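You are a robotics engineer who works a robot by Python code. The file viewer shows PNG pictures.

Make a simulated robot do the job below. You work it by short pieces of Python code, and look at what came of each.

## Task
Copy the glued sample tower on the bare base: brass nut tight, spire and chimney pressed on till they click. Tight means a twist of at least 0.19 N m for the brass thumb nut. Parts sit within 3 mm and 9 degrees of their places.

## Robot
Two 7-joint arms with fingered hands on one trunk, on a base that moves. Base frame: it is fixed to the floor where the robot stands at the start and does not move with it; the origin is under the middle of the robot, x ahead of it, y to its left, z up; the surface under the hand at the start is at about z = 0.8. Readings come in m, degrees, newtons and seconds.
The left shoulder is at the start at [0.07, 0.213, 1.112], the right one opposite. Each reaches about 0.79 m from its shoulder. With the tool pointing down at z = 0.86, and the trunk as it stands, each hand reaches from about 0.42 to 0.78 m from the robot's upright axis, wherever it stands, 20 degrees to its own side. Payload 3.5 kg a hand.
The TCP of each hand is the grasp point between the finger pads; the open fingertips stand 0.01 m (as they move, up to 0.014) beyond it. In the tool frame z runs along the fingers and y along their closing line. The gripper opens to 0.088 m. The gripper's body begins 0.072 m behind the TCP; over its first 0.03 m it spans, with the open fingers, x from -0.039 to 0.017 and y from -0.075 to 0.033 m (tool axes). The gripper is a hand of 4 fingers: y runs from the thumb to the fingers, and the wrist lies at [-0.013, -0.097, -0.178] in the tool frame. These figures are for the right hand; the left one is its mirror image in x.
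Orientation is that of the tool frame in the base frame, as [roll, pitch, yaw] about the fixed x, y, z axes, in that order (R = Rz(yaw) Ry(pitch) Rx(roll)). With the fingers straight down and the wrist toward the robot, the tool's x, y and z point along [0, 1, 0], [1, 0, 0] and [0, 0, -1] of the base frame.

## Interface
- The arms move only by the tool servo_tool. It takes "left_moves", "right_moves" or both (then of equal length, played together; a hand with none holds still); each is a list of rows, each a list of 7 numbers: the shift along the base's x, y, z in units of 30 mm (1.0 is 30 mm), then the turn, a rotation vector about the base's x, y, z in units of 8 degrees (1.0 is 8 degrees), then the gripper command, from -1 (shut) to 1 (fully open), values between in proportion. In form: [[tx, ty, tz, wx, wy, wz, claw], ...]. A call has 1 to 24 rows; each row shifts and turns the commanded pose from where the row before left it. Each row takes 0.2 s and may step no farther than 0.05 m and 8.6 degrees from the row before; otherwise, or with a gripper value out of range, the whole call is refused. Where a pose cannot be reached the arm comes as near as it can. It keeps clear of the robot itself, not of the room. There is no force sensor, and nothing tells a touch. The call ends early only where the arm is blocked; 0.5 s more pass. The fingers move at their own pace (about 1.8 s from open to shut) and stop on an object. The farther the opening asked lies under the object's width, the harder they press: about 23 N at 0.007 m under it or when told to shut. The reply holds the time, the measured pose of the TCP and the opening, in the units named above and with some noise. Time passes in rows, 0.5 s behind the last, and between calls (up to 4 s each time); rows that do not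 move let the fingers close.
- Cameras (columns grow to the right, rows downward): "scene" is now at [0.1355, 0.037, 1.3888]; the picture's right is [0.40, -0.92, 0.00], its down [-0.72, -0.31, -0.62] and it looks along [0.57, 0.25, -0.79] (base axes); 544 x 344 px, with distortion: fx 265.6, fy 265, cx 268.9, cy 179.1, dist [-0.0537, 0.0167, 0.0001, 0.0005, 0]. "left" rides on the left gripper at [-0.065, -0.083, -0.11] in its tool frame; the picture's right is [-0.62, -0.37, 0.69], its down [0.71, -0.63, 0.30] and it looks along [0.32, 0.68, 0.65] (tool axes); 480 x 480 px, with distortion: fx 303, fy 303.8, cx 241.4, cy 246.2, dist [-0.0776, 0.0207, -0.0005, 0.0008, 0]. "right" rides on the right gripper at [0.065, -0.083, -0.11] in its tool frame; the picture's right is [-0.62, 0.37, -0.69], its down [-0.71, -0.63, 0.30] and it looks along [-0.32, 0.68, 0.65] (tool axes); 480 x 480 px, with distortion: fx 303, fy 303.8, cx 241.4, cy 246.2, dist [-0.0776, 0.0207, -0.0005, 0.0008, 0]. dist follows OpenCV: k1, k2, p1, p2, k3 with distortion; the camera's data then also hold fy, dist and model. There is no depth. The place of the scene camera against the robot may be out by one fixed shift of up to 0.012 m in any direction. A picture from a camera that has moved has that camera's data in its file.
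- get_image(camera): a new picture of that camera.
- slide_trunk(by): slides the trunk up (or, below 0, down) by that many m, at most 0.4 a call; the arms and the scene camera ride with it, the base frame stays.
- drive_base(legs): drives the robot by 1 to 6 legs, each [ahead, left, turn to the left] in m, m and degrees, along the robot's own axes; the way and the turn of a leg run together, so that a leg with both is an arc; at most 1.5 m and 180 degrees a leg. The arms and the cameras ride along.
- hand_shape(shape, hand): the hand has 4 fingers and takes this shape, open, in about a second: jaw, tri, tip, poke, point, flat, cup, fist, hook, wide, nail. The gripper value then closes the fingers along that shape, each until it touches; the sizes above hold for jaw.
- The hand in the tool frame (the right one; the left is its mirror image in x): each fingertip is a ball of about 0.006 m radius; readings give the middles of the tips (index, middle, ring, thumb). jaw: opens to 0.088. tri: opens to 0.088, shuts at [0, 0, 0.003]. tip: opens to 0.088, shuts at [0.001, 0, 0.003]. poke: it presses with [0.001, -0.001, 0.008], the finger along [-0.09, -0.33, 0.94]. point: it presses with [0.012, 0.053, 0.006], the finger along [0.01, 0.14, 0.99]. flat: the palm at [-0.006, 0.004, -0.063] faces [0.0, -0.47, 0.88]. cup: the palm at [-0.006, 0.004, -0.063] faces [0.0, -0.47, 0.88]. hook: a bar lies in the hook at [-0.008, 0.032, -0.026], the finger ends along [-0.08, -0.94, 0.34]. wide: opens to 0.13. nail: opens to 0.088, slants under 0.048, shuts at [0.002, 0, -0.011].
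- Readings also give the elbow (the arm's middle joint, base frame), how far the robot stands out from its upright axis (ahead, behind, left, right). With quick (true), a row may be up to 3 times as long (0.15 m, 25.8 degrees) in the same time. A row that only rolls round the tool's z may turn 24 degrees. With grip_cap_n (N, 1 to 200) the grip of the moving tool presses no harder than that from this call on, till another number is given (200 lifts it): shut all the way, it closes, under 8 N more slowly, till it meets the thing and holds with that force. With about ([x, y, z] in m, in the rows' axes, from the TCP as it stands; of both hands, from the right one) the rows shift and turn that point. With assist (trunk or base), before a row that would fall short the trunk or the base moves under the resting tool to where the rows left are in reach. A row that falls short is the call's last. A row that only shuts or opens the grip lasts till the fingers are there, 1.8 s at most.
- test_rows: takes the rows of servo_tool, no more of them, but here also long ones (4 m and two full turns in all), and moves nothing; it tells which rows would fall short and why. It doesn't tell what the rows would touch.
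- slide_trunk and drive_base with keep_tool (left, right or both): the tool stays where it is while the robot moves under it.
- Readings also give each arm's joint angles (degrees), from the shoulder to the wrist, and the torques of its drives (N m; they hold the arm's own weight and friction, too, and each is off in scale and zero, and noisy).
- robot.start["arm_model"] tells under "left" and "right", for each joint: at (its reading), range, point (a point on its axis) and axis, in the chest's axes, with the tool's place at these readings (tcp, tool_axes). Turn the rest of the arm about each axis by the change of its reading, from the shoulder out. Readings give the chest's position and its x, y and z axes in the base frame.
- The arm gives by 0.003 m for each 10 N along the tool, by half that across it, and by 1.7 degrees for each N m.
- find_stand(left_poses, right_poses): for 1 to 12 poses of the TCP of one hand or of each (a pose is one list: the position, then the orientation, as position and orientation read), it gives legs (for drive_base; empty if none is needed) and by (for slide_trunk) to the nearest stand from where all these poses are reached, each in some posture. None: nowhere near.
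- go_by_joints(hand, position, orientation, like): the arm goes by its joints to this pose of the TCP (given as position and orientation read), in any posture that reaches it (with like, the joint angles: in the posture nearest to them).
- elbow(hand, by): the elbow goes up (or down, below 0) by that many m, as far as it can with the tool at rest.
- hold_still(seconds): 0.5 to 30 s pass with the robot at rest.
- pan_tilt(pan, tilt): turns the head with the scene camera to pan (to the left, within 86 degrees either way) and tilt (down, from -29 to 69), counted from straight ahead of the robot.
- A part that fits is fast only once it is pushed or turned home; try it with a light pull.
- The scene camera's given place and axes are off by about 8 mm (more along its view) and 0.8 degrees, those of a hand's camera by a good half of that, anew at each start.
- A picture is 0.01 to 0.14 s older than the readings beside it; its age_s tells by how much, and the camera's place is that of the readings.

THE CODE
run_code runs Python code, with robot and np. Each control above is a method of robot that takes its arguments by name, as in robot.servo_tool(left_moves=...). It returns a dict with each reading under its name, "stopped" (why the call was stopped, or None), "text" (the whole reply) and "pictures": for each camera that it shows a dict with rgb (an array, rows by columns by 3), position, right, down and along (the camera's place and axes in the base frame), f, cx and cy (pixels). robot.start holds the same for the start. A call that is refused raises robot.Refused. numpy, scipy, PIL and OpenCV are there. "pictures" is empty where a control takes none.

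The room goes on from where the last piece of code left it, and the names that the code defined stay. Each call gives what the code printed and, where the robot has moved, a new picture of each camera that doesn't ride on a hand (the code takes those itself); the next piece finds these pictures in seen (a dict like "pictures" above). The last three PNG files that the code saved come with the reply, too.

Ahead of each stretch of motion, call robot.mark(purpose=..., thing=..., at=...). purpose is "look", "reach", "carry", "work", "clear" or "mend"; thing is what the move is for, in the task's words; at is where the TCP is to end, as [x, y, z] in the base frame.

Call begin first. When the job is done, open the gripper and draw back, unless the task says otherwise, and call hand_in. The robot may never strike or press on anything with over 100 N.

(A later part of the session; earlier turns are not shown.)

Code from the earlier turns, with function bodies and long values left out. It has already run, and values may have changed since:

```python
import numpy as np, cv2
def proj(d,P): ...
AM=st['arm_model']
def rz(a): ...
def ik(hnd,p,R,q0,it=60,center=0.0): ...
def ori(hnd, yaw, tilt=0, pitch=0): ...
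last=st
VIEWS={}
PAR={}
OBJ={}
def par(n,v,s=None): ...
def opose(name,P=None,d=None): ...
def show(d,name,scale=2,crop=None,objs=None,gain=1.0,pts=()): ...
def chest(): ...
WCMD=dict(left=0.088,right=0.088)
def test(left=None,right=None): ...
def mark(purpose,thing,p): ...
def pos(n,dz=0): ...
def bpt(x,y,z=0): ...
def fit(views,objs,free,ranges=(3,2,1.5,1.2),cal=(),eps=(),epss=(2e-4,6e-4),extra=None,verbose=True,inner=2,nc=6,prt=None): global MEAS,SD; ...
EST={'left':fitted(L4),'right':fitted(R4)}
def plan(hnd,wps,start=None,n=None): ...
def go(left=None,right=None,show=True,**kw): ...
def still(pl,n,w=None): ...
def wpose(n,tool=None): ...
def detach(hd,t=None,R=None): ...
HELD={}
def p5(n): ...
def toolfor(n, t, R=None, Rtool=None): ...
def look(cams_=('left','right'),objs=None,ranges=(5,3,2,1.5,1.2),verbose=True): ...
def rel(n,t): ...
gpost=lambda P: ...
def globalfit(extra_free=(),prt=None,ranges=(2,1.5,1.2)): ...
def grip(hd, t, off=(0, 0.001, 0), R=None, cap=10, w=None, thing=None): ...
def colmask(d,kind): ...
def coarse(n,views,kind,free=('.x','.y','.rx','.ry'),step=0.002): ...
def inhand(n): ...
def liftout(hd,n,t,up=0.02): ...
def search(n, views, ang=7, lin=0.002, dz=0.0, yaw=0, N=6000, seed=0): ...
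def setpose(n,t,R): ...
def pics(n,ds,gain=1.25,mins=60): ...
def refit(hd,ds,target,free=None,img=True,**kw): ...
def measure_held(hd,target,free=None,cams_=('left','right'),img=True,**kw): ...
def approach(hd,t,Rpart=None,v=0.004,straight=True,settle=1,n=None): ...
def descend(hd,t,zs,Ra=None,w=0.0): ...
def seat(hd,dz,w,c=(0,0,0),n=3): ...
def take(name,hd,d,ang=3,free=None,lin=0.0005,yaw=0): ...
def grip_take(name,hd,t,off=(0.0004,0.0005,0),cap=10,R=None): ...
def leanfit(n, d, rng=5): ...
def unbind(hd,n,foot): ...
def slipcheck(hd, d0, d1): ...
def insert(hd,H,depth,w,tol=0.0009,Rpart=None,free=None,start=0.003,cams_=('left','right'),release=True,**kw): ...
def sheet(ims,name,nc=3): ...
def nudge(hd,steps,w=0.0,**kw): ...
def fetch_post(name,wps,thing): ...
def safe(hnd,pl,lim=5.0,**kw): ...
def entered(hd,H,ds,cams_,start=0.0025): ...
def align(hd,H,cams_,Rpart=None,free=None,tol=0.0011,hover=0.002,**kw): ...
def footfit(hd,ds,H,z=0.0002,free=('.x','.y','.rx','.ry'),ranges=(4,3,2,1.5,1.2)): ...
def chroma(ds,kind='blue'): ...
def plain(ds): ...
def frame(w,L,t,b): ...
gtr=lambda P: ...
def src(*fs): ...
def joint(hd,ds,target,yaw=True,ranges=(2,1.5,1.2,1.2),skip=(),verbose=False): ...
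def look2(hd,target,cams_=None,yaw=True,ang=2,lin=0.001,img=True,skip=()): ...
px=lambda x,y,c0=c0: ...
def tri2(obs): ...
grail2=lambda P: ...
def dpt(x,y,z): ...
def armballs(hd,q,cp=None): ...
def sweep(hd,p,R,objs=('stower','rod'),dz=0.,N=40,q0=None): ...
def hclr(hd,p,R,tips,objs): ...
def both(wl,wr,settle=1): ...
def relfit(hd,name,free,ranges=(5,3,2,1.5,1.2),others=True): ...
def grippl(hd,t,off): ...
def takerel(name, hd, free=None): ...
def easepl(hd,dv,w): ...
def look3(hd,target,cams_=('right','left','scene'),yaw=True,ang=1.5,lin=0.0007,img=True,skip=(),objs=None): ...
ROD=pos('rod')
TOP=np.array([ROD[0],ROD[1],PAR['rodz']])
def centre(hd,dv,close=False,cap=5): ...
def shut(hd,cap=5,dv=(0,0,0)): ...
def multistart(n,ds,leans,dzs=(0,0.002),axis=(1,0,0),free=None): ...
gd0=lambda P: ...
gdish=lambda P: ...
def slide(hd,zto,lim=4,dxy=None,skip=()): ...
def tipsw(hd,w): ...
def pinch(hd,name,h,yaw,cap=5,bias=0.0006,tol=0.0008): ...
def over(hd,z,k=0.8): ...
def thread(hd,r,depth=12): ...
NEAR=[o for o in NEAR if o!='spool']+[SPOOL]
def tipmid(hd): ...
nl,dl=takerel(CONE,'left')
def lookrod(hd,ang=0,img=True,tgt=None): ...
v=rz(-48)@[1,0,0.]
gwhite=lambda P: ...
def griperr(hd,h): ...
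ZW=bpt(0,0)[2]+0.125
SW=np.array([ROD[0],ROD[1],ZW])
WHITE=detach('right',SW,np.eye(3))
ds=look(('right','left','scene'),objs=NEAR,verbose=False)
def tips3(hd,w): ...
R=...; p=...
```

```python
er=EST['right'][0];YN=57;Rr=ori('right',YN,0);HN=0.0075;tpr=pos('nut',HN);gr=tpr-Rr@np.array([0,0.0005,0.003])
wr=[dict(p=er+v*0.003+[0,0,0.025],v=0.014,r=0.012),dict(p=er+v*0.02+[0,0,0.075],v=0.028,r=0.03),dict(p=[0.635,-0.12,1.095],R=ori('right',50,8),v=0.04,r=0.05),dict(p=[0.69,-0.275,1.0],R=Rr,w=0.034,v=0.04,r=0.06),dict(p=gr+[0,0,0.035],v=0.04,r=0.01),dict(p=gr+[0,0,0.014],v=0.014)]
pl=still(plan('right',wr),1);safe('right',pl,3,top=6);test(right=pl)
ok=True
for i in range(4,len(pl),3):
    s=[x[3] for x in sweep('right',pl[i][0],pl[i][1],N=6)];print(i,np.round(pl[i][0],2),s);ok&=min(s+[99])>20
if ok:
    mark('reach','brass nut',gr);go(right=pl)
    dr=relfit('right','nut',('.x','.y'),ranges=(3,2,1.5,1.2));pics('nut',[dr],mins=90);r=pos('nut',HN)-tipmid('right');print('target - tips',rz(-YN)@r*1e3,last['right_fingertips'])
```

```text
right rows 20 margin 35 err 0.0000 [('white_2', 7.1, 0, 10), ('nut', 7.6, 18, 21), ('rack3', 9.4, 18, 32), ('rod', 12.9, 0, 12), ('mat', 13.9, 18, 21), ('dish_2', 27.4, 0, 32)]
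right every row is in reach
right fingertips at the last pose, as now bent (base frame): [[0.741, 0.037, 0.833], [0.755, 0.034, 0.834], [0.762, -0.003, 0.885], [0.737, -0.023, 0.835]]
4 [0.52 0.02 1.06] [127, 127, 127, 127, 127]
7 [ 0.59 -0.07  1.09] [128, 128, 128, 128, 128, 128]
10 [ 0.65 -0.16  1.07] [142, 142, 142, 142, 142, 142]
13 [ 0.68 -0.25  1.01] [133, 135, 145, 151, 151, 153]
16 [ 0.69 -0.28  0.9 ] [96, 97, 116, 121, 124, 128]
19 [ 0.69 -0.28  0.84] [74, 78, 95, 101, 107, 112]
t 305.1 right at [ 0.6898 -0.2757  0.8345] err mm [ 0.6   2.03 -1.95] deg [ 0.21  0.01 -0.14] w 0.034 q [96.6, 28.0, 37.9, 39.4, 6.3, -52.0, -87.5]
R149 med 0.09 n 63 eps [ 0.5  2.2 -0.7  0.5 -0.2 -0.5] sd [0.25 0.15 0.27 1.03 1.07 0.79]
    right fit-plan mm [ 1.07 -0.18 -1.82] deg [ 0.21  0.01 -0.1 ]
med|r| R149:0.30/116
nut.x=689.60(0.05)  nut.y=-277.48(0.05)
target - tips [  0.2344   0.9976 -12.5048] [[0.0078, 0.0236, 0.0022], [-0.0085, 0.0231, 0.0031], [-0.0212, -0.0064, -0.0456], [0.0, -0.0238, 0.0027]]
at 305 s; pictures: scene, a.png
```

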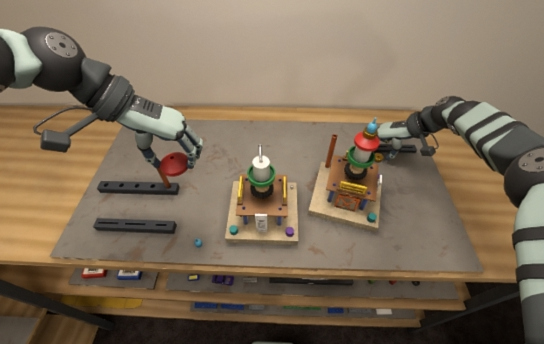

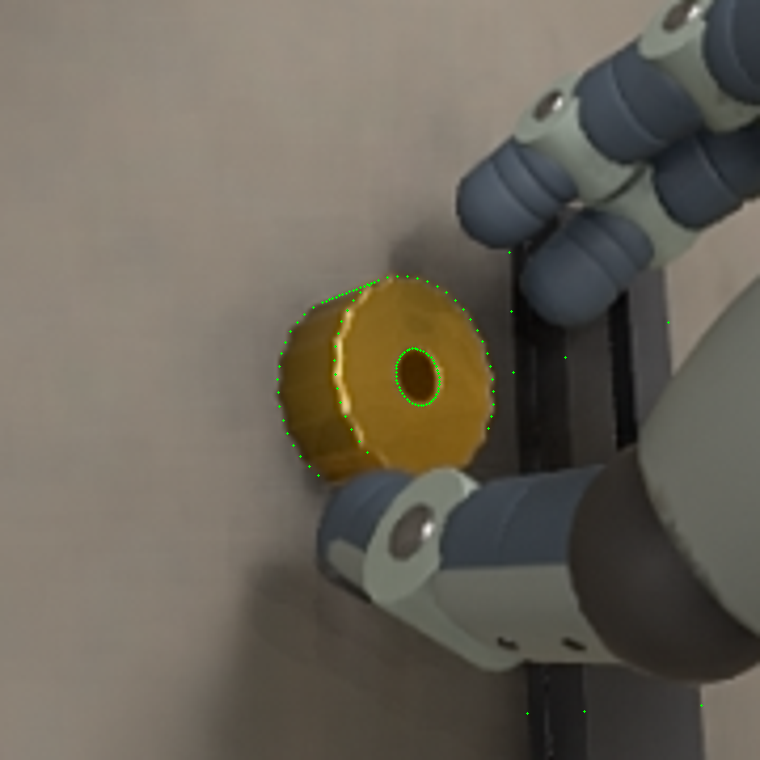

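```python
p,R=EST['right'];q=p+r-rz(YN)@[0.0016,0,0]
go(right=still(plan('right',[dict(p=q+[0,0,0.005],w=0.0305,v=0.006,r=0.002),dict(p=q+[0,0,0.0003],v=0.004)],n=3),1))
dr=relfit('right','nut',('.x','.y'),ranges=(3,2,1.5,1.2));r=pos('nut',HN)-tipmid('right');qq=rz(-YN)@r;print('target - tips',qq*1e3,last['right_joint torques'])
if abs(qq[1])<0.002 and -0.002<qq[2]<0.001:
    shut('right',8,rz(YN)@[0,0.7*qq[1],0] if abs(qq[1])>0.0009 else (0,0,0))
    nr,dr=takerel('nut','right');fit([dr],[nr],[nr+k for k in('.x','.y')],ranges=(4,3,2,1.5,1.2));print('part - tips',np.round(rz(-YN)@(wpose(nr)[0]+[0,0,HN]-tipmid('right'))*1e3,2));pics(nr,[dr])
```

```text
t 306.1 right at [ 0.6864 -0.2779  0.8232] err mm [-2.27  0.67  0.82] deg [ 0.09  0.07 -0.03] w 0.0314 q [95.5, 28.4, 38.0, 39.9, 5.6, -51.0, -87.7]
R150 med 0.08 n 60 eps [ 1.1  0.7 -0.5 -0.3  0.4 -1.3] sd [0.24 0.14 0.3  1.01 1.06 0.8 ]
    right fit-plan mm [-1.51 -0.23  1.76] deg [0.04 0.02 0.  ]
med|r| R150:0.37/102
nut.x=689.63(0.05)  nut.y=-277.45(0.05)
target - tips [ 2.956  -1.2216 -2.2335] [21.07, -1.36, 1.67, -4.24, -0.69, -0.11, 0.11]
at 306 s; pictures: scene
```

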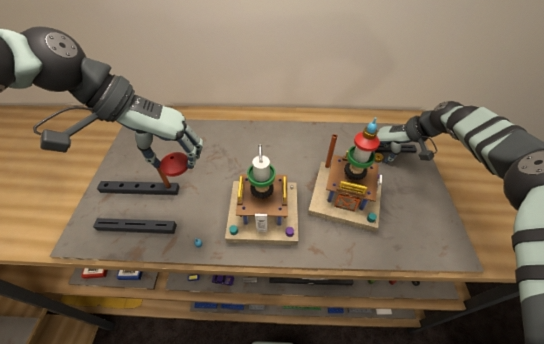

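```python
p,R=EST['right'];q=p+rz(YN)@[0.0008,-0.0008,-0.0016];w=WCMD['right']
go(right=[(p,R,w),(q,R,w),(q,R,w),(q,R,0.0)],grip_cap_n=8);print(last['right_fingertips'],last['right_joint torques'])
nr,dr=takerel('nut','right');fit([dr],[nr],[nr+k for k in('.x','.y')],ranges=(4,3,2,1.5,1.2));print('part - tips',np.round(rz(-YN)@(wpose(nr)[0]+[0,0,HN]-tipmid('right'))*1e3,2));pics(nr,[dr])
```

```text
t 308.1 right at [ 0.6876 -0.2786  0.8208] err mm [-0.7  -0.06 -1.8 ] deg [-0.01  0.06  0.03] w 0.0213 q [95.0, 28.1, 38.1, 39.0, 5.4, -51.4, -87.7]
[[0.0065, 0.0154, 0.0025], [-0.0069, 0.0157, 0.0027], [-0.0205, -0.0054, -0.0506], [0.0001, -0.0167, 0.0028]] [21.88, -0.47, 2.48, -3.9, -0.73, -0.09, 0.11]
R151 med 0.07 n 59 eps [ 1.6 -0.2 -1.  -0.4  0.7 -0.1] sd [0.23 0.14 0.29 1.02 1.07 0.81]
    right fit-plan mm [-0.19 -0.34  0.08] deg [-0.01  0.02  0.01]
nut_1 origin in hand [-0.52  2.   10.72] axis at tips [-0.5   2.02] lean [0.17 0.16]
med|r| R151:0.29/105
nut_1.x=-0.51(0.05)  nut_1.y=-1.78(0.05)
part - tips [ 0.83 -0.99 -0.52]
at 308 s; pictures: scene, a.png
```

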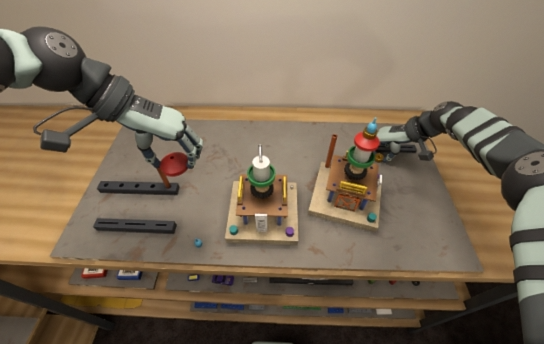

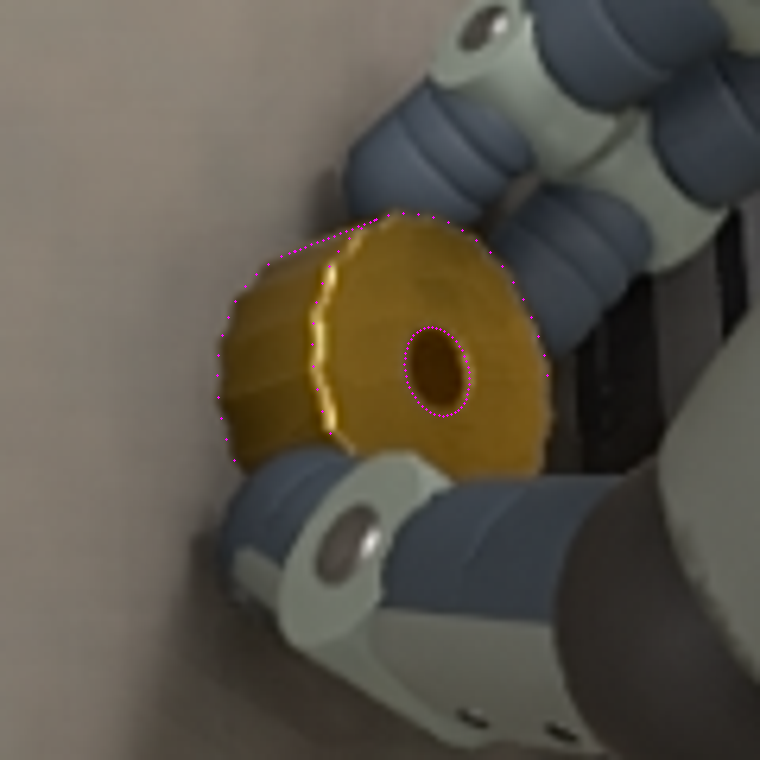

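```python
print({h:(AM[h]['lo'],AM[h]['hi']) for h in AM})
def yawscan(hd,p,dz=0.,dxy=(0,0),tilt=0,ys=range(-150,165,15)):
    cp,cR=chest();cp=cp+[dxy[0],dxy[1],dz];m=AM[hd];out=[];rng=np.random.default_rng(0)
    for y in ys:
        best=-1
        for q0 in ([130,30,50,100,20,-20,-30],[110,10,30,70,0,-40,-60],[140,40,40,110,40,10,30],[120,20,20,90,-20,-40,0]):
            q,e,mg=ik(hd,cR.T@(p-cp),cR.T@ori(hd,y,tilt),np.array(q0,float),40,0.3)
            if e<0.001: best=max(best,mg)
        out.append('%d:%s'%(y,'%d'%best if best>=0 else '-'))
    return ' '.join(out)
for dz in (0,0.1,0.2,0.3): print(dz,yawscan('right',TOP,dz))
print('left',yawscan('left',TOP,0.15))
d=VIEWS['L60'];zs=np.linspace(1.009,1.030,2101);U=proj(d,np.c_[np.tile(ROD[:2],(len(zs),1)),zs]);ok=(U[:,0]>2)&(U[:,0]<478)&(U[:,1]>2)&(U[:,1]<478)
g=cv2.remap(d['rgb'].mean(2).astype(np.float32),U[ok,0][None].astype(np.float32),U[ok,1][None].astype(np.float32),cv2.INTER_CUBIC)[0];z=zs[ok];print(z[0],z[-1])
g=g-np.convolve(g,np.ones(201)/201,'same');ps=np.linspace(0.0006,0.004,341);sp=[abs((g[100:-100]*np.exp(2j*np.pi*z[100:-100]/p_)).sum()) for p_ in ps];print('visual pitch',ps[np.argmax(sp)])
```

```text
{'left': (array([ -66.,  -23., -147.,    2.,  -84., -115., -172.]), array([170., 147., 147., 144.,  84., 115., 172.])), 'right': (array([ -66.,  -23., -147.,    2.,  -84., -115., -172.]), array([170., 147., 147., 144.,  84., 115., 172.]))}
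0 -150:- -135:- -120:- -105:- -90:- -75:- -60:- -45:- -30:5 -15:13 0:21 15:27 30:31 45:35 60:35 75:35 90:36 105:34 120:29 135:24 150:20
0.1 -150:0 -135:- -120:- -105:- -90:- -75:- -60:- -45:0 -30:3 -15:10 0:18 15:26 30:33 45:34 60:37 75:39 90:36 105:33 120:28 135:22 150:17
0.2 -150:- -135:- -120:- -105:- -90:- -75:- -60:- -45:- -30:1 -15:8 0:15 15:23 30:29 45:33 60:35 75:35 90:33 105:29 120:24 135:19 150:13
0.3 -150:- -135:- -120:- -105:- -90:- -75:- -60:- -45:- -30:1 -15:8 0:16 15:24 30:28 45:31 60:32 75:32 90:29 105:26 120:20 135:15 150:9
left -150:22 -135:28 -120:34 -105:40 -90:43 -75:36 -60:31 -45:26 -30:24 -15:24 0:26 15:20 30:13 45:7 60:2 75:0 90:- 105:- 120:- 135:1 150:5
1.009 1.02229
visual pitch 0.0010999999999999998
at 308 s; pictures: none, as the robot has not moved
```

```python
par('nbr',0.0032);gnut=lambda P:[('rev',0,0,[(P['nr'],0),(P['nr'],P['nh'])]),('circ',0,0,P['nh'],P['nbr'])]
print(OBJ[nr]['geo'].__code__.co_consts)
if 'nr' in PAR and 'nh' in PAR: OBJ[nr]['geo']=gnut
er=EST['right'][0];WR=np.array([0.455,-0.085,1.075]);RWR=ori('right',88,0)
a,Ra=toolfor(nl,TOP+[0,0,0.007],Rtool=ori('left',-78,0))
wr=[dict(p=er+[0,0,0.02],v=0.008,r=0.008),dict(p=[0.685,-0.275,1.06],v=0.04,r=0.07),dict(p=[0.585,-0.17,1.135],R=ori('right',70,0),v=0.04,r=0.05),dict(p=WR+[0.02,-0.008,0.035],R=RWR,v=0.035,r=0.02),dict(p=WR,v=0.02)]
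wl=[dict(p=[0.485,0.10,1.088],R=Ra,v=0.03,r=0.03),dict(p=a+[0,0.006,0.012],v=0.02,r=0.01),dict(p=a,v=0.008)]
pL,pR=both(wl,wr,1);safe('left',pL,6,top=4,other=pR);safe('right',pR,1,top=5,other=pL);test(pL,pR)
```

```text
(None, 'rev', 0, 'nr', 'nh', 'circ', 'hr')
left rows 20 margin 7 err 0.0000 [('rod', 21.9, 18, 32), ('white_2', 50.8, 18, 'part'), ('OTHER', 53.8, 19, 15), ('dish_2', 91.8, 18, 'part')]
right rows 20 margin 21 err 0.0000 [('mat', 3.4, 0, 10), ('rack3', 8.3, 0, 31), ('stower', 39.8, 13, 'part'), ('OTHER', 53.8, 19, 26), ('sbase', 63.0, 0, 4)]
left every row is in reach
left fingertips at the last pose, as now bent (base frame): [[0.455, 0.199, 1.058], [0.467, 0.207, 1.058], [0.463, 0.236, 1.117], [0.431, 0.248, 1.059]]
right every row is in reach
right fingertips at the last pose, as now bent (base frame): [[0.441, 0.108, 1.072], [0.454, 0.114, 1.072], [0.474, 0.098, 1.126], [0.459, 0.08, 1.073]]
at 308 s; pictures: scene
```

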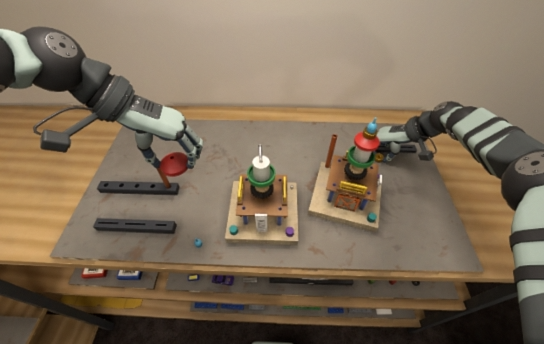

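```python
mark('carry','red cone',a-[0,0,0.05]);go(pL,pR)
ds,r=lookrod('left',ang=3)
search(nr,ds,ang=4,lin=0.0015,dz=0.001);fit(ds,[nr],p5(nr)+['nr','nh','nbr'],ranges=(2,1.5,1.2));rel(nr,TOP);print(opose(nr)[0]*1e3,last['right_fingertips'])
show(ds[1],'b.png',2,gain=1.2);uv=proj(ds[0],wpose(nr)[0][None])[0];show(ds[0],'c.png',9,(uv[0]-45,uv[1]-50,uv[0]+45,uv[1]+30),gain=1.2)
```

```text
t 313.3 left at [0.4981 0.0333 1.062 ] err mm [-0.18 -0.65  0.18] deg [-0.24  0.19 -0.59] w 0.0398 q [151.6, 16.7, 28.5, 102.2, -7.8, -39.2, -57.7]
t 313.3 right at [ 0.4571 -0.0806  1.072 ] err mm [ 2.09  4.43 -2.95] deg [-0.15  0.12 -0.13] w 0.0206 q [146.5, 37.1, 50.6, 108.1, 26.5, -46.8, -81.7]
med|r| L152:0.13/110 R152:0.23/36 S152:0.26/109

cone_3 rel mm [0.31 0.69 5.99] tilt [-1.56 -0.37] yaw -63.58
in hand [ 0.76 -2.57  9.47] [-1.19  0.45] tq [16.43, 0.15, 2.92, -3.76, -0.45, 0.16, 0.0]
med|r| L152:0.13/30 R152:0.22/105 S152:0.22/118
nut_1.x=-0.13(0.09)  nut_1.y=0.17(0.13)  nut_1.z=0.19(0.12)  nut_1.rx=0.20(0.56)  nut_1.ry=0.15(0.43)  nr=12.70(0.09)  nh=11.60(0.17)  nbr=3.08(0.07)
nut_1 rel mm [ -41.8  -118.55   18.02] tilt [0.   1.36] yaw 30.86
[-0.8865  0.0047 10.8732] [[0.007, 0.015, 0.0035], [-0.0069, 0.0157, 0.0027], [-0.0213, -0.0037, -0.0546], [0.0001, -0.0167, 0.0028]]
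at 313 s; pictures: scene, a.png, b.png, c.png
```

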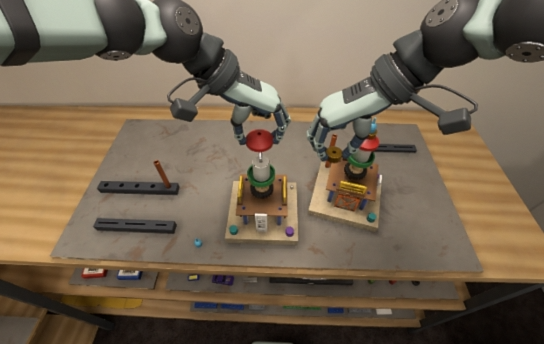

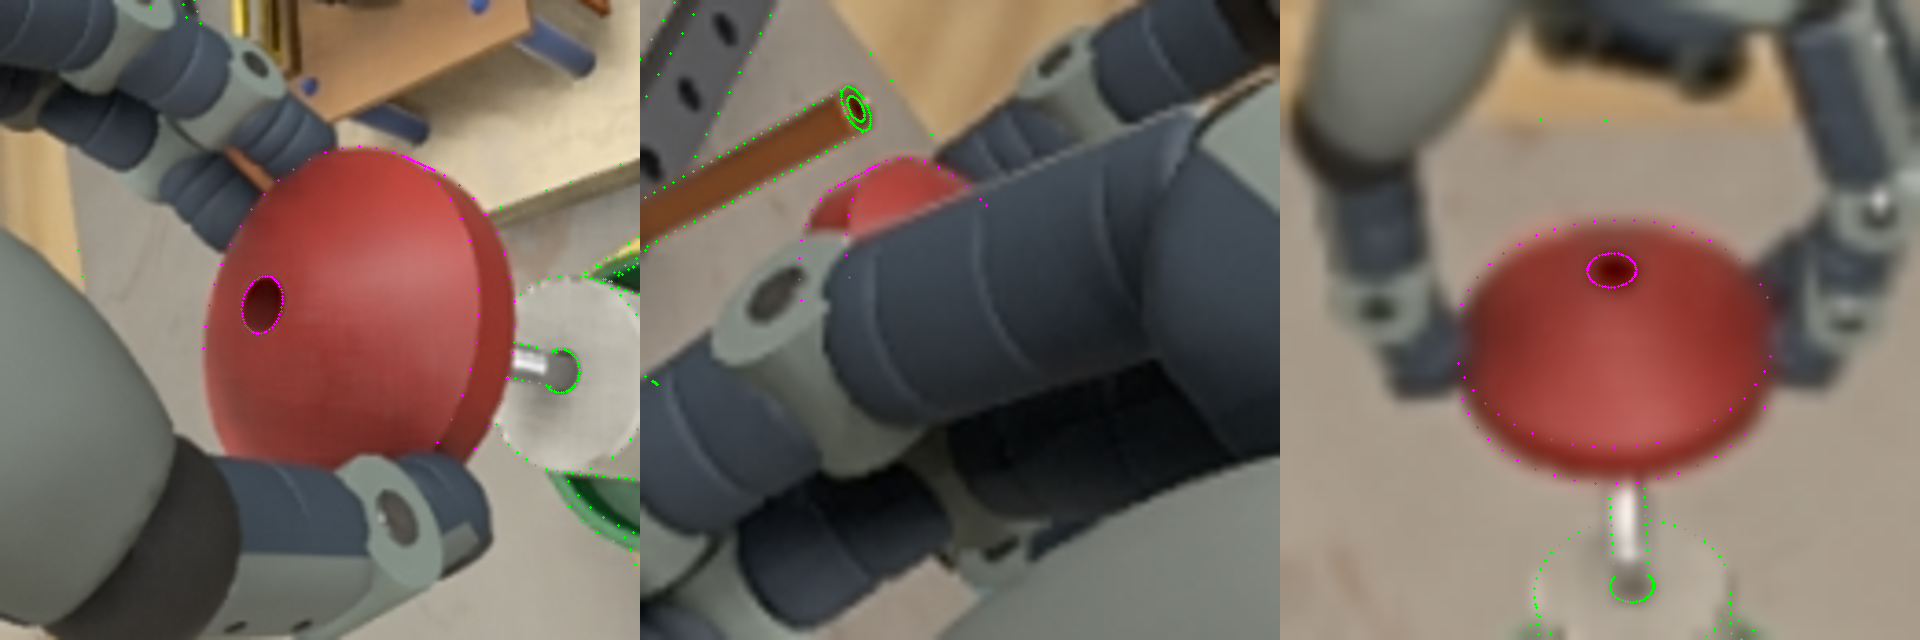

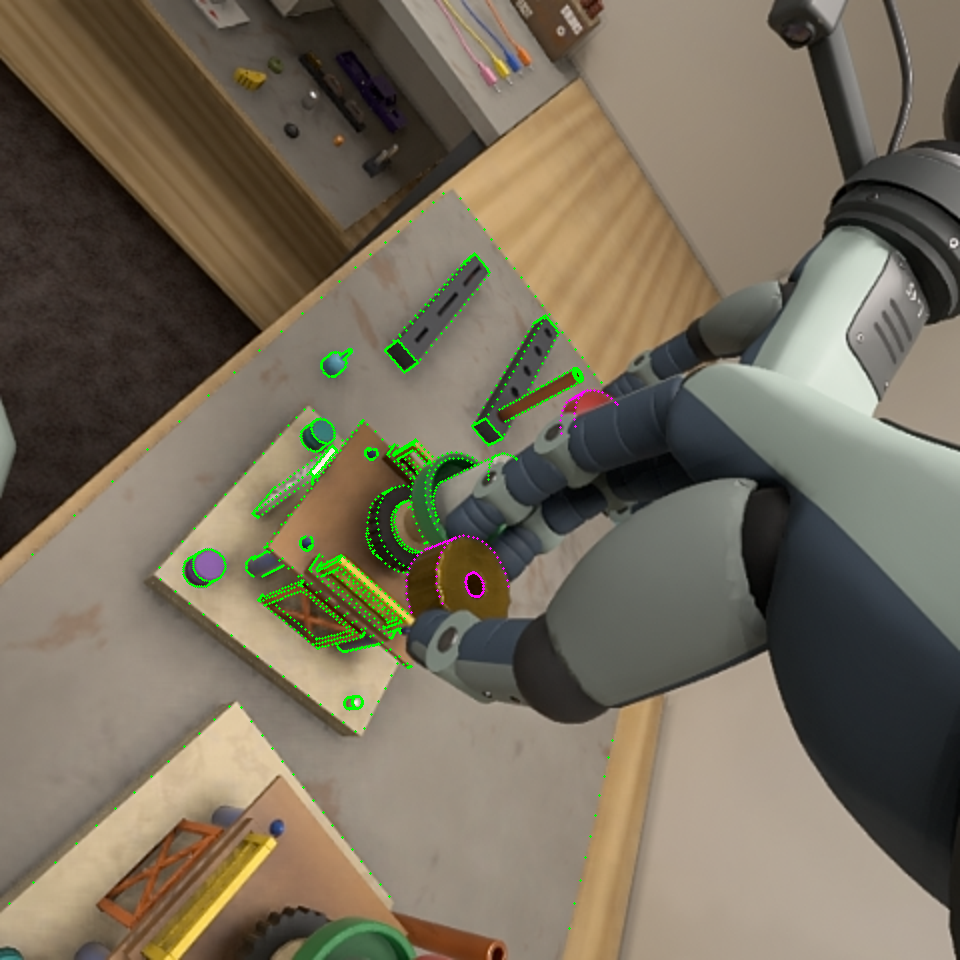

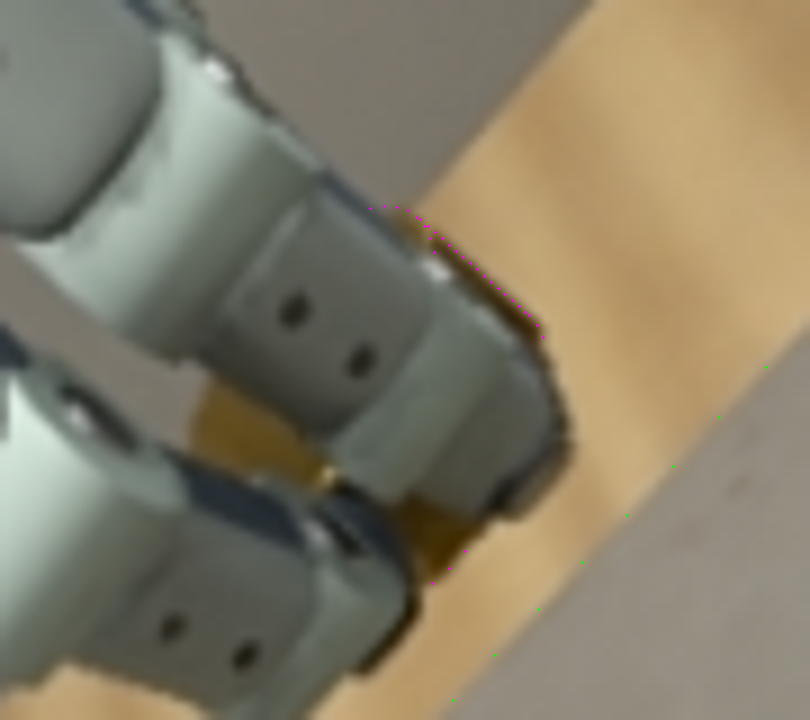

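```python
print(PAR['cone'] if 'cone' in PAR else PAR.keys())
over('left',0.001,k=0.6); ds,r=lookrod('left'); print(r*1e3)
```

```text
dict_keys(['zm', 'mx', 'my', 'bh', 'bs', 'ph', 'phr', 'bo', 'bhr', 'so', 'sl', 'sw', 'lo', 'll', 'pinx', 'piny', 'pinr', 'pinh', 'rodr', 'rodz', 'rh', 'r1l', 'r2l', 'rw', 'pr', 'pL', 'pegr', 'cr', 'cri', 'cL', 'tw', 'tt', 'tL', 'lw', 'lL', 'br', 'bL', 'mat.x', 'mat.y', 'mat.yaw', 'mat.rx', 'mat.ry', 'base.x', 'base.y', 'base.yaw', 'base.rx', 'base.ry', 'rod.x', 'rod.y', 'rod.yaw', 'rod.rx', 'rod.ry', 'pin.x', 'pin.y', 'pin.yaw', 'pin.rx', 'pin.ry', 'sbase.x', 'sbase.y', 'sbase.yaw', 'sbase.rx', 'sbase.ry', 'stower.x', 'stower.y', 'stower.yaw', 'stower.rx', 'stower.ry', 'rack1.x', 'rack1.y', 'rack1.yaw', 'rack1.rx', 'rack1.ry', 'rack2.x', 'rack2.y', 'rack2.yaw', 'rack2.rx', 'rack2.ry', 'zp', 'p1.x', 'p1.y', 'p1.yaw', 'p1.rx', 'p1.ry', 'p2.x', 'p2.y', 'p2.yaw', 'p2.rx', 'p2.ry', 'p3.x', 'p3.y', 'p3.yaw', 'p3.rx', 'p3.ry', 'p4.x', 'p4.y', 'p4.yaw', 'p4.rx', 'p4.ry', 'chim.x', 'chim.y', 'chim.yaw', 'chim.rx', 'chim.ry', 'tr1.x', 'tr1.y', 'tr1.yaw', 'tr1.rx', 'tr1.ry', 'tr2.x', 'tr2.y', 'tr2.yaw', 'tr2.rx', 'tr2.ry', 'lad.x', 'lad.y', 'lad.yaw', 'lad.rx', 'lad.ry', 'teal.x', 'teal.y', 'teal.yaw', 'teal.rx', 'teal.ry', 'purple.x', 'purple.y', 'purple.yaw', 'purple.rx', 'purple.ry', 'spr', 'sph', 'spf', 'spc', 'hr', 'gr', 'gh', 'cnr', 'cnh', 'cnb', 'cnt', 'ds', 'dt', 'hubr', 'hubh', 'dhr', 'wr', 'wh', 'dir', 'dih', 'diw', 'dif', 'nr', 'nh', 'dro', 'spool.x', 'spool.y', 'spool.yaw', 'spool.rx', 'spool.ry', 'gear.x', 'gear.y', 'gear.yaw', 'gear.rx', 'gear.ry', 'cone.x', 'cone.y', 'cone.yaw', 'cone.rx', 'cone.ry', 'deck.x', 'deck.y', 'deck.yaw', 'deck.rx', 'deck.ry', 'white.x', 'white.y', 'white.yaw', 'white.rx', 'white.ry', 'dish.x', 'dish.y', 'dish.yaw',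 'dish.rx', 'dish.ry', 'nut.x', 'nut.y', 'nut.yaw', 'nut.rx', 'nut.ry', 'spire.x', 'spire.y', 'spire.yaw', 'spire.rx', 'spire.ry', 'teal_1.x', 'teal_1.y', 'teal_1.yaw', 'teal_1.rx', 'teal_1.ry', 'teal_1.z', 'purple_1.x', 'purple_1.y', 'purple_1.yaw', 'purple_1.rx', 'purple_1.ry', 'purple_1.z', 'sr', 'sh', 'sL', 's_teal.x', 's_teal.y', 's_teal.yaw', 's_teal.rx', 's_teal.ry', 's_teal.z', 's_purple.x', 's_purple.y', 's_purple.yaw', 's_purple.rx', 's_purple.ry', 's_purple.z', 's_lad.x', 's_lad.y', 's_lad.yaw', 's_lad.rx', 's_lad.ry', 's_lad.z', 's_tr.x', 's_tr.y', 's_tr.yaw', 's_tr.rx', 's_tr.ry', 's_tr.z', 'rl', 'rH', 'rt', 'dsl', 'dsw', 'dsh', 'dsi', 'dsil', 's_deck.x', 's_deck.y', 's_deck.yaw', 's_deck.rx', 's_deck.ry', 's_deck.z', 's_p11.x', 's_p11.y', 's_p11.yaw', 's_p11.rx', 's_p11.ry', 's_p11.z', 's_p1-1.x', 's_p1-1.y', 's_p1-1.yaw', 's_p1-1.rx', 's_p1-1.ry', 's_p1-1.z', 's_p-11.x', 's_p-11.y', 's_p-11.yaw', 's_p-11.rx', 's_p-11.ry', 's_p-11.z', 's_p-1-1.x', 's_p-1-1.y', 's_p-1-1.yaw', 's_p-1-1.rx', 's_p-1-1.ry', 's_p-1-1.z', 's_rail1.x', 's_rail1.y', 's_rail1.yaw', 's_rail1.rx', 's_rail1.ry', 's_rail1.z', 's_rail2.x', 's_rail2.y', 's_rail2.yaw', 's_rail2.rx', 's_rail2.ry', 's_rail2.z', 's_gear.x', 's_gear.y', 's_gear.yaw', 's_gear.rx', 's_gear.ry', 's_gear.z', 's_spool.x', 's_spool.y', 's_spool.yaw', 's_spool.rx', 's_spool.ry', 's_spool.z', 's_dish.x', 's_dish.y', 's_dish.yaw', 's_dish.rx', 's_dish.ry', 's_dish.z', 's_white.x', 's_white.y', 's_white.yaw', 's_white.rx', 's_white.ry', 's_white.z', 's_cone.x', 's_cone.y', 's_cone.yaw', 's_cone.rx', 's_cone.ry', 's_cone.z', 's_nut.x', 's_nut.y', 's_nut.yaw', 's_nut.rx', 's_nut.ry', 's_nut.z', 's_spire.x', 's_spire.y', 's_spire.yaw', 's_spire.rx', 's_spire.ry', 's_spire.z', 's_chim.x', 's_chim.y', 's_chim.yaw', 's_chim.rx',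 's_chim.ry', 's_chim.z', 'teal_2.x', 'teal_2.y', 'teal_2.yaw', 'teal_2.rx', 'teal_2.ry', 'teal_2.z', 'purple_2.x', 'purple_2.y', 'purple_2.yaw', 'purple_2.rx', 'purple_2.ry', 'purple_2.z', 'pg1', 'pg2', 'p1_1.x', 'p1_1.y', 'p1_1.yaw', 'p1_1.rx', 'p1_1.ry', 'p1_1.z', 'p1_2.x', 'p1_2.y', 'p1_2.yaw', 'p1_2.rx', 'p1_2.ry', 'p1_2.z', 'p2_1.x', 'p2_1.y', 'p2_1.yaw', 'p2_1.rx', 'p2_1.ry', 'p2_1.z', 'p2_2.x', 'p2_2.y', 'p2_2.yaw', 'p2_2.rx', 'p2_2.ry', 'p2_2.z', 'p3_1.x', 'p3_1.y', 'p3_1.yaw', 'p3_1.rx', 'p3_1.ry', 'p3_1.z', 'p3_2.x', 'p3_2.y', 'p3_2.yaw', 'p3_2.rx', 'p3_2.ry', 'p3_2.z', 'prb', 'p3_3.x', 'p3_3.y', 'p3_3.yaw', 'p3_3.rx', 'p3_3.ry', 'p3_3.z', 'p3_4.x', 'p3_4.y', 'p3_4.yaw', 'p3_4.rx', 'p3_4.ry', 'p3_4.z', 'p4_1.x', 'p4_1.y', 'p4_1.yaw', 'p4_1.rx', 'p4_1.ry', 'p4_1.z', 'p4_2.x', 'p4_2.y', 'p4_2.yaw', 'p4_2.rx', 'p4_2.ry', 'p4_2.z', 'tb', 'tr2_1.x', 'tr2_1.y', 'tr2_1.yaw', 'tr2_1.rx', 'tr2_1.ry', 'tr2_1.z', 'tr2_2.x', 'tr2_2.y', 'tr2_2.yaw', 'tr2_2.rx', 'tr2_2.ry', 'tr2_2.z', 'tr1_1.x', 'tr1_1.y', 'tr1_1.yaw', 'tr1_1.rx', 'tr1_1.ry', 'tr1_1.z', 'tr1_2.x', 'tr1_2.y', 'tr1_2.yaw', 'tr1_2.rx', 'tr1_2.ry', 'tr1_2.z', 'deck_1.x', 'deck_1.y', 'deck_1.yaw', 'deck_1.rx', 'deck_1.ry', 'deck_1.z', 'deck_2.x', 'deck_2.y', 'deck_2.yaw', 'deck_2.rx', 'deck_2.ry', 'deck_2.z', 'deck_3.x', 'deck_3.y', 'deck_3.yaw', 'deck_3.rx', 'deck_3.ry', 'deck_3.z', 'deck_4.x', 'deck_4.y', 'deck_4.yaw', 'deck_4.rx', 'deck_4.ry', 'deck_4.z', 'deck_5.x', 'deck_5.y', 'deck_5.yaw', 'deck_5.rx', 'deck_5.ry', 'deck_5.z', 'deck_6.x', 'deck_6.y', 'deck_6.yaw', 'deck_6.rx', 'deck_6.ry', 'deck_6.z', 'deck_7.x', 'deck_7.y', 'deck_7.yaw', 'deck_7.rx', 'deck_7.ry', 'deck_7.z', 'deck_8.x', 'deck_8.y', 'deck_8.yaw', 'deck_8.rx', 'deck_8.ry', 'deck_8.z', 'deck_9.x', 'deck_9.y', 'deck_9.yaw', 'deck_9.rx', 'deck_9.ry',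 'deck_9.z', 'deck_10.x', 'deck_10.y', 'deck_10.yaw', 'deck_10.rx', 'deck_10.ry', 'deck_10.z', 'lad_1.x', 'lad_1.y', 'lad_1.yaw', 'lad_1.rx', 'lad_1.ry', 'lad_1.z', 'lad_2.x', 'lad_2.y', 'lad_2.yaw', 'lad_2.rx', 'lad_2.ry', 'lad_2.z', 'r3w', 'r3l', 'r3h', 'rz0', 'rb', 'rack3.x', 'rack3.y', 'rack3.yaw', 'rack3.rx', 'rack3.ry', 'ra1.x', 'ra1.y', 'ra1.yaw', 'ra1.rx', 'ra1.ry', 'ra2.x', 'ra2.y', 'ra2.yaw', 'ra2.rx', 'ra2.ry', 'ra1_1.x', 'ra1_1.y', 'ra1_1.yaw', 'ra1_1.rx', 'ra1_1.ry', 'ra1_1.z', 'gear_1.x', 'gear_1.y', 'gear_1.yaw', 'gear_1.rx', 'gear_1.ry', 'gear_1.z', 'ra1_2.x', 'ra1_2.y', 'ra1_2.yaw', 'ra1_2.rx', 'ra1_2.ry', 'ra1_2.z', 'gear_2.x', 'gear_2.y', 'gear_2.yaw', 'gear_2.rx', 'gear_2.ry', 'gear_2.z', 'ra1_3.x', 'ra1_3.y', 'ra1_3.yaw', 'ra1_3.rx', 'ra1_3.ry', 'ra1_3.z', 'gear_3.x', 'gear_3.y', 'gear_3.yaw', 'gear_3.rx', 'gear_3.ry', 'gear_3.z', 'rodc', 'rodtr', 'ra1_4.x', 'ra1_4.y', 'ra1_4.yaw', 'ra1_4.rx', 'ra1_4.ry', 'ra1_4.z', 'ra2_1.x', 'ra2_1.y', 'ra2_1.yaw', 'ra2_1.rx', 'ra2_1.ry', 'ra2_1.z', 'ra2_2.x', 'ra2_2.y', 'ra2_2.yaw', 'ra2_2.rx', 'ra2_2.ry', 'ra2_2.z', 'dishf', 'dishi', 'dish_1.x', 'dish_1.y', 'dish_1.yaw', 'dish_1.rx', 'dish_1.ry', 'dish_1.z', 'gear_4.x', 'gear_4.y', 'gear_4.yaw', 'gear_4.rx', 'gear_4.ry', 'gear_4.z', 'spool_1.x', 'spool_1.y', 'spool_1.yaw', 'spool_1.rx', 'spool_1.ry', 'spool_1.z', 'spool_2.x', 'spool_2.y', 'spool_2.yaw', 'spool_2.rx', 'spool_2.ry', 'spool_2.z', 'cone_1.x', 'cone_1.y', 'cone_1.yaw', 'cone_1.rx', 'cone_1.ry', 'cone_1.z', 'cone_2.x', 'cone_2.y', 'cone_2.yaw', 'cone_2.rx', 'cone_2.ry', 'cone_2.z', 'cone_3.x', 'cone_3.y', 'cone_3.yaw', 'cone_3.rx', 'cone_3.ry', 'cone_3.z', 'dish_2.x', 'dish_2.y', 'dish_2.yaw', 'dish_2.rx', 'dish_2.ry', 'dish_2.z', 'white_1.x', 'white_1.y', 'white_1.yaw', 'white_1.rx', 'white_1.ry', 'white_1.z',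 'wc', 'white_2.x', 'white_2.y', 'white_2.yaw', 'white_2.rx', 'white_2.ry', 'white_2.z', 'nut_1.x', 'nut_1.y', 'nut_1.yaw', 'nut_1.rx', 'nut_1.ry', 'nut_1.z', 'nbr'])
t 314.0 left at [0.4998 0.0334 1.0577] err mm [ 1.4  -1.11  1.63] deg [0.38 0.03 0.06] w 0.0398 q [150.1, 16.5, 28.7, 101.1, -8.1, -40.2, -57.1]
med|r| L153:0.14/110 R153:0.14/37 S153:0.19/110

cone_3 rel mm [0.91 0.12 1.15] tilt [ 0.11 -0.24] yaw -63.54
in hand [ 0.75 -2.56  9.49] [-1.16  0.37] tq [17.25, -0.7, 3.05, -3.37, -0.49, 0.24, -0.01]
[0.9131 0.123  1.1505]
at 314 s; pictures: scene, a.png
```

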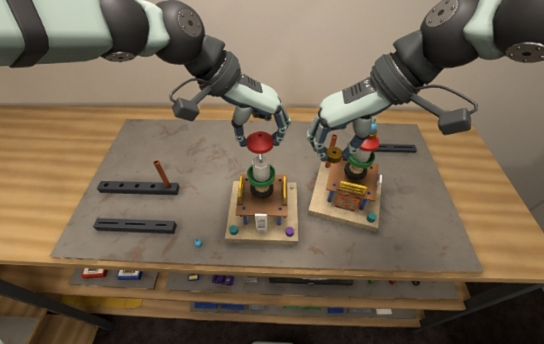

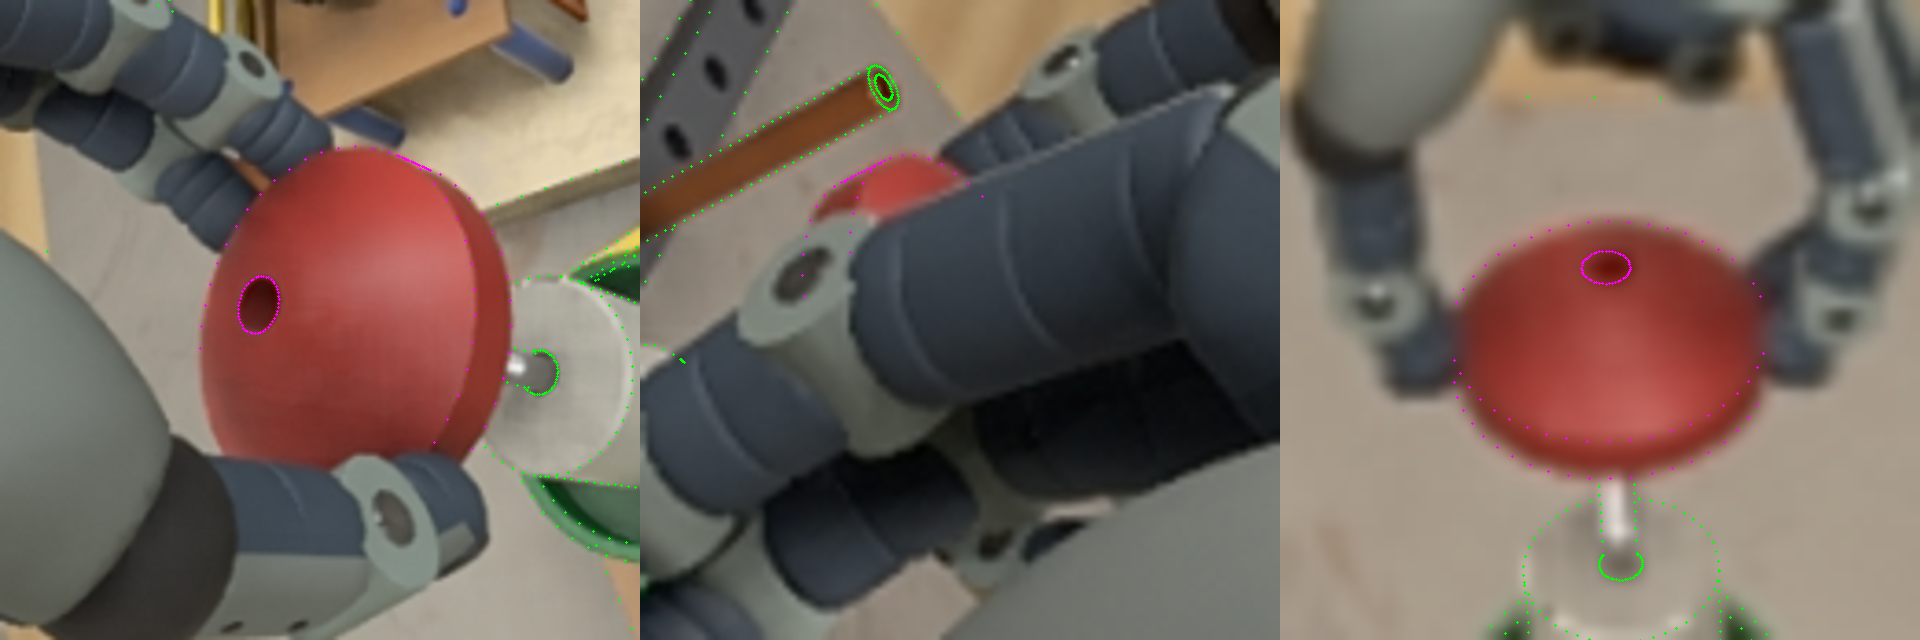

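```python
thread('left',r,12); ds,r=lookrod('left'); print(r*1e3)
```

```text
t 315.3 left at [0.4982 0.0328 1.0438] err mm [-0.33 -1.39  0.71] deg [ 0.16 -0.08 -0.05] w 0.0398 q [149.2, 16.3, 28.0, 102.5, -8.3, -38.1, -58.1]
med|r| L154:0.13/110 R154:0.12/37 S154:0.20/107

cone_3 rel mm [ -0.44  -0.01 -11.92] tilt [ 0.02 -0.26] yaw -63.57
in hand [ 0.81 -2.56  9.46] [-1.23  0.35] tq [16.92, -0.45, 2.92, -3.44, -0.51, 0.24, -0.01]
[ -0.4443  -0.0073 -11.9228]
at 315 s; pictures: scene, a.png
```

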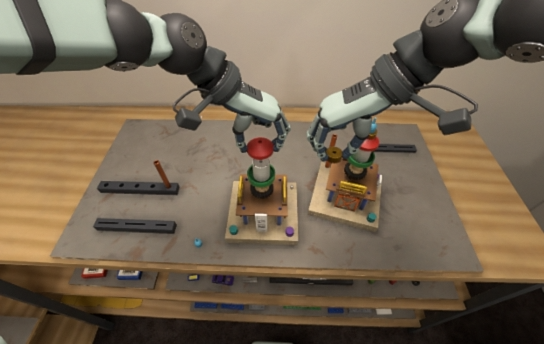

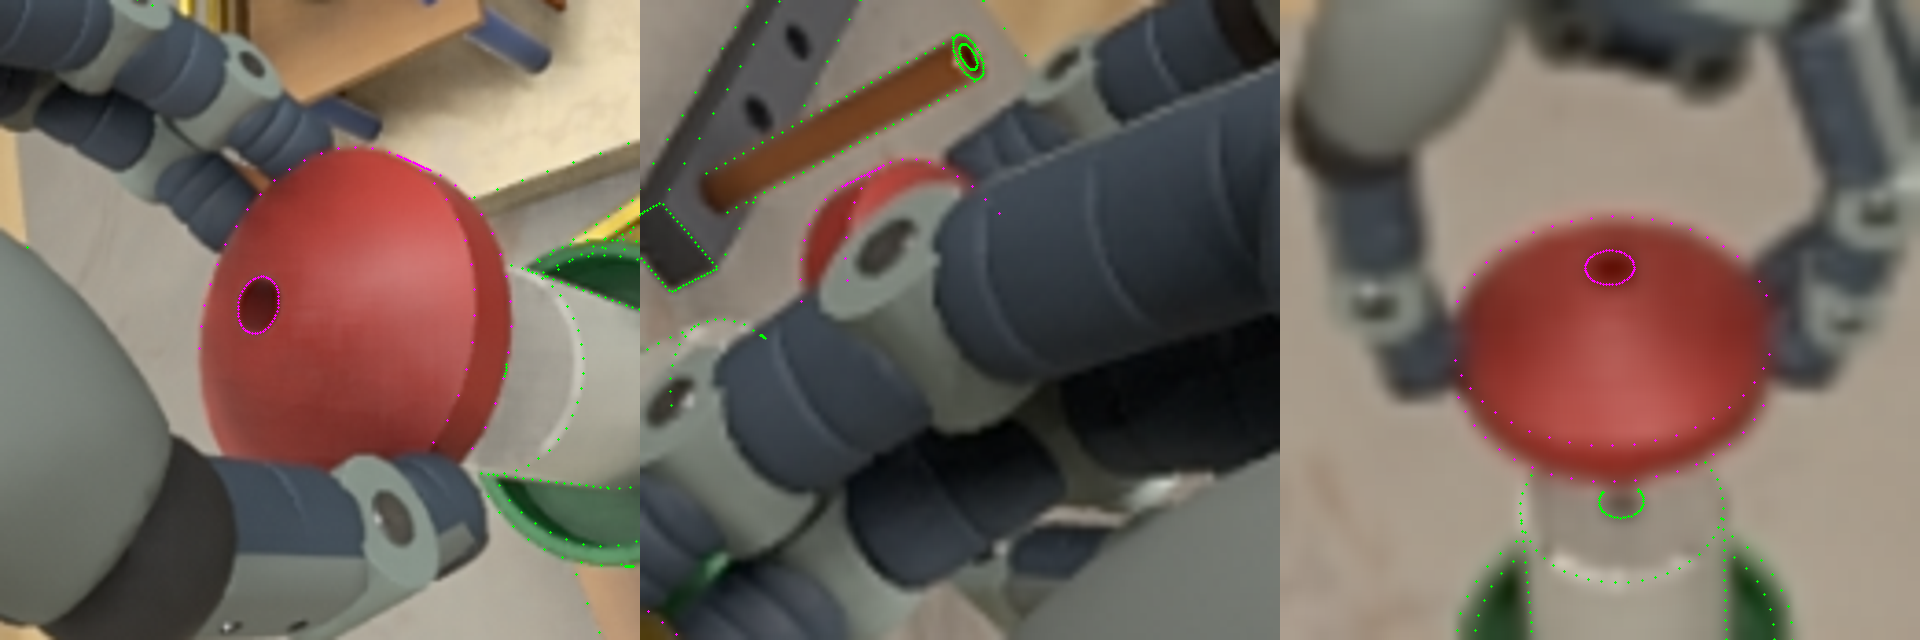

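```python
print(last['clock'],EST['left'][0],HELD); print(wpose(HELD['left'])[0], bpt(0,0), TOP)
print(wpose(WHITE)[0],PAR['wh'],PAR['cnh'],PAR['cnb'],PAR['cnt'],PAR['cnr'])
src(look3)
```

```text
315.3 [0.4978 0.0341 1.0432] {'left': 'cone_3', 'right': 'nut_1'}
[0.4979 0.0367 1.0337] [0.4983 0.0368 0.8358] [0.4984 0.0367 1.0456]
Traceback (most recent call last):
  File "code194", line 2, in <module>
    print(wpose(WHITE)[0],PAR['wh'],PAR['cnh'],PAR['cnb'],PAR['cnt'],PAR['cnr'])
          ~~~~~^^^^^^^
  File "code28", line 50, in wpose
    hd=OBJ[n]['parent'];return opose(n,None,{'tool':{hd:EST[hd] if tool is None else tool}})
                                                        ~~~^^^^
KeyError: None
at 315 s; pictures: none, as the robot has not moved
```

```python
print(opose(WHITE)[0],PAR['wh'],PAR['cnh'],PAR['cnb'],PAR['cnt'],PAR['cnr'])
zs=bpt(0,0)[2]+0.167
e=griperr('left',0.008);print(e*1e3)
slide('left',zs+0.003,dxy=0.7*e)
ds,r=lookrod('left'); print(r*1e3,(wpose(HELD['left'])[0][2]-zs)*1e3)
```

```text
[0.4983 0.0364 0.9604] 0.04200790161094521 0.01988496420137706 0.0076982920518024345 0.004 0.023807215206540992
[0.442  0.0436]
left rows 4 margin 22 err 0.0000 [('white_2', 8.8, 3, 'part'), ('dish_2', 44.9, 3, 21), ('spool_2', 47.8, 3, 'part'), ('OTHER', 53.1, 0, 13)]
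t 316.4 left at [0.4986 0.0333 1.016 ] err mm [ 0.48 -0.87  0.8 ] deg [ 0.07 -0.08 -0.01] w 0.0398 q [146.6, 15.7, 26.8, 104.0, -8.8, -34.3, -60.1]
med|r| L155:0.17/93 R155:0.14/43 S155:0.35/93

cone_3 rel mm [  0.33   0.28 -39.42] tilt [ 0.05 -0.27] yaw -63.62
in hand [ 0.8  -2.57  9.46] [-1.16  0.34] tq [16.64, 0.37, 2.77, -3.16, -0.53, 0.23, -0.04]
[  0.3285   0.2758 -39.4203] 3.4280819213501346
at 316 s; pictures: scene, a.png
```

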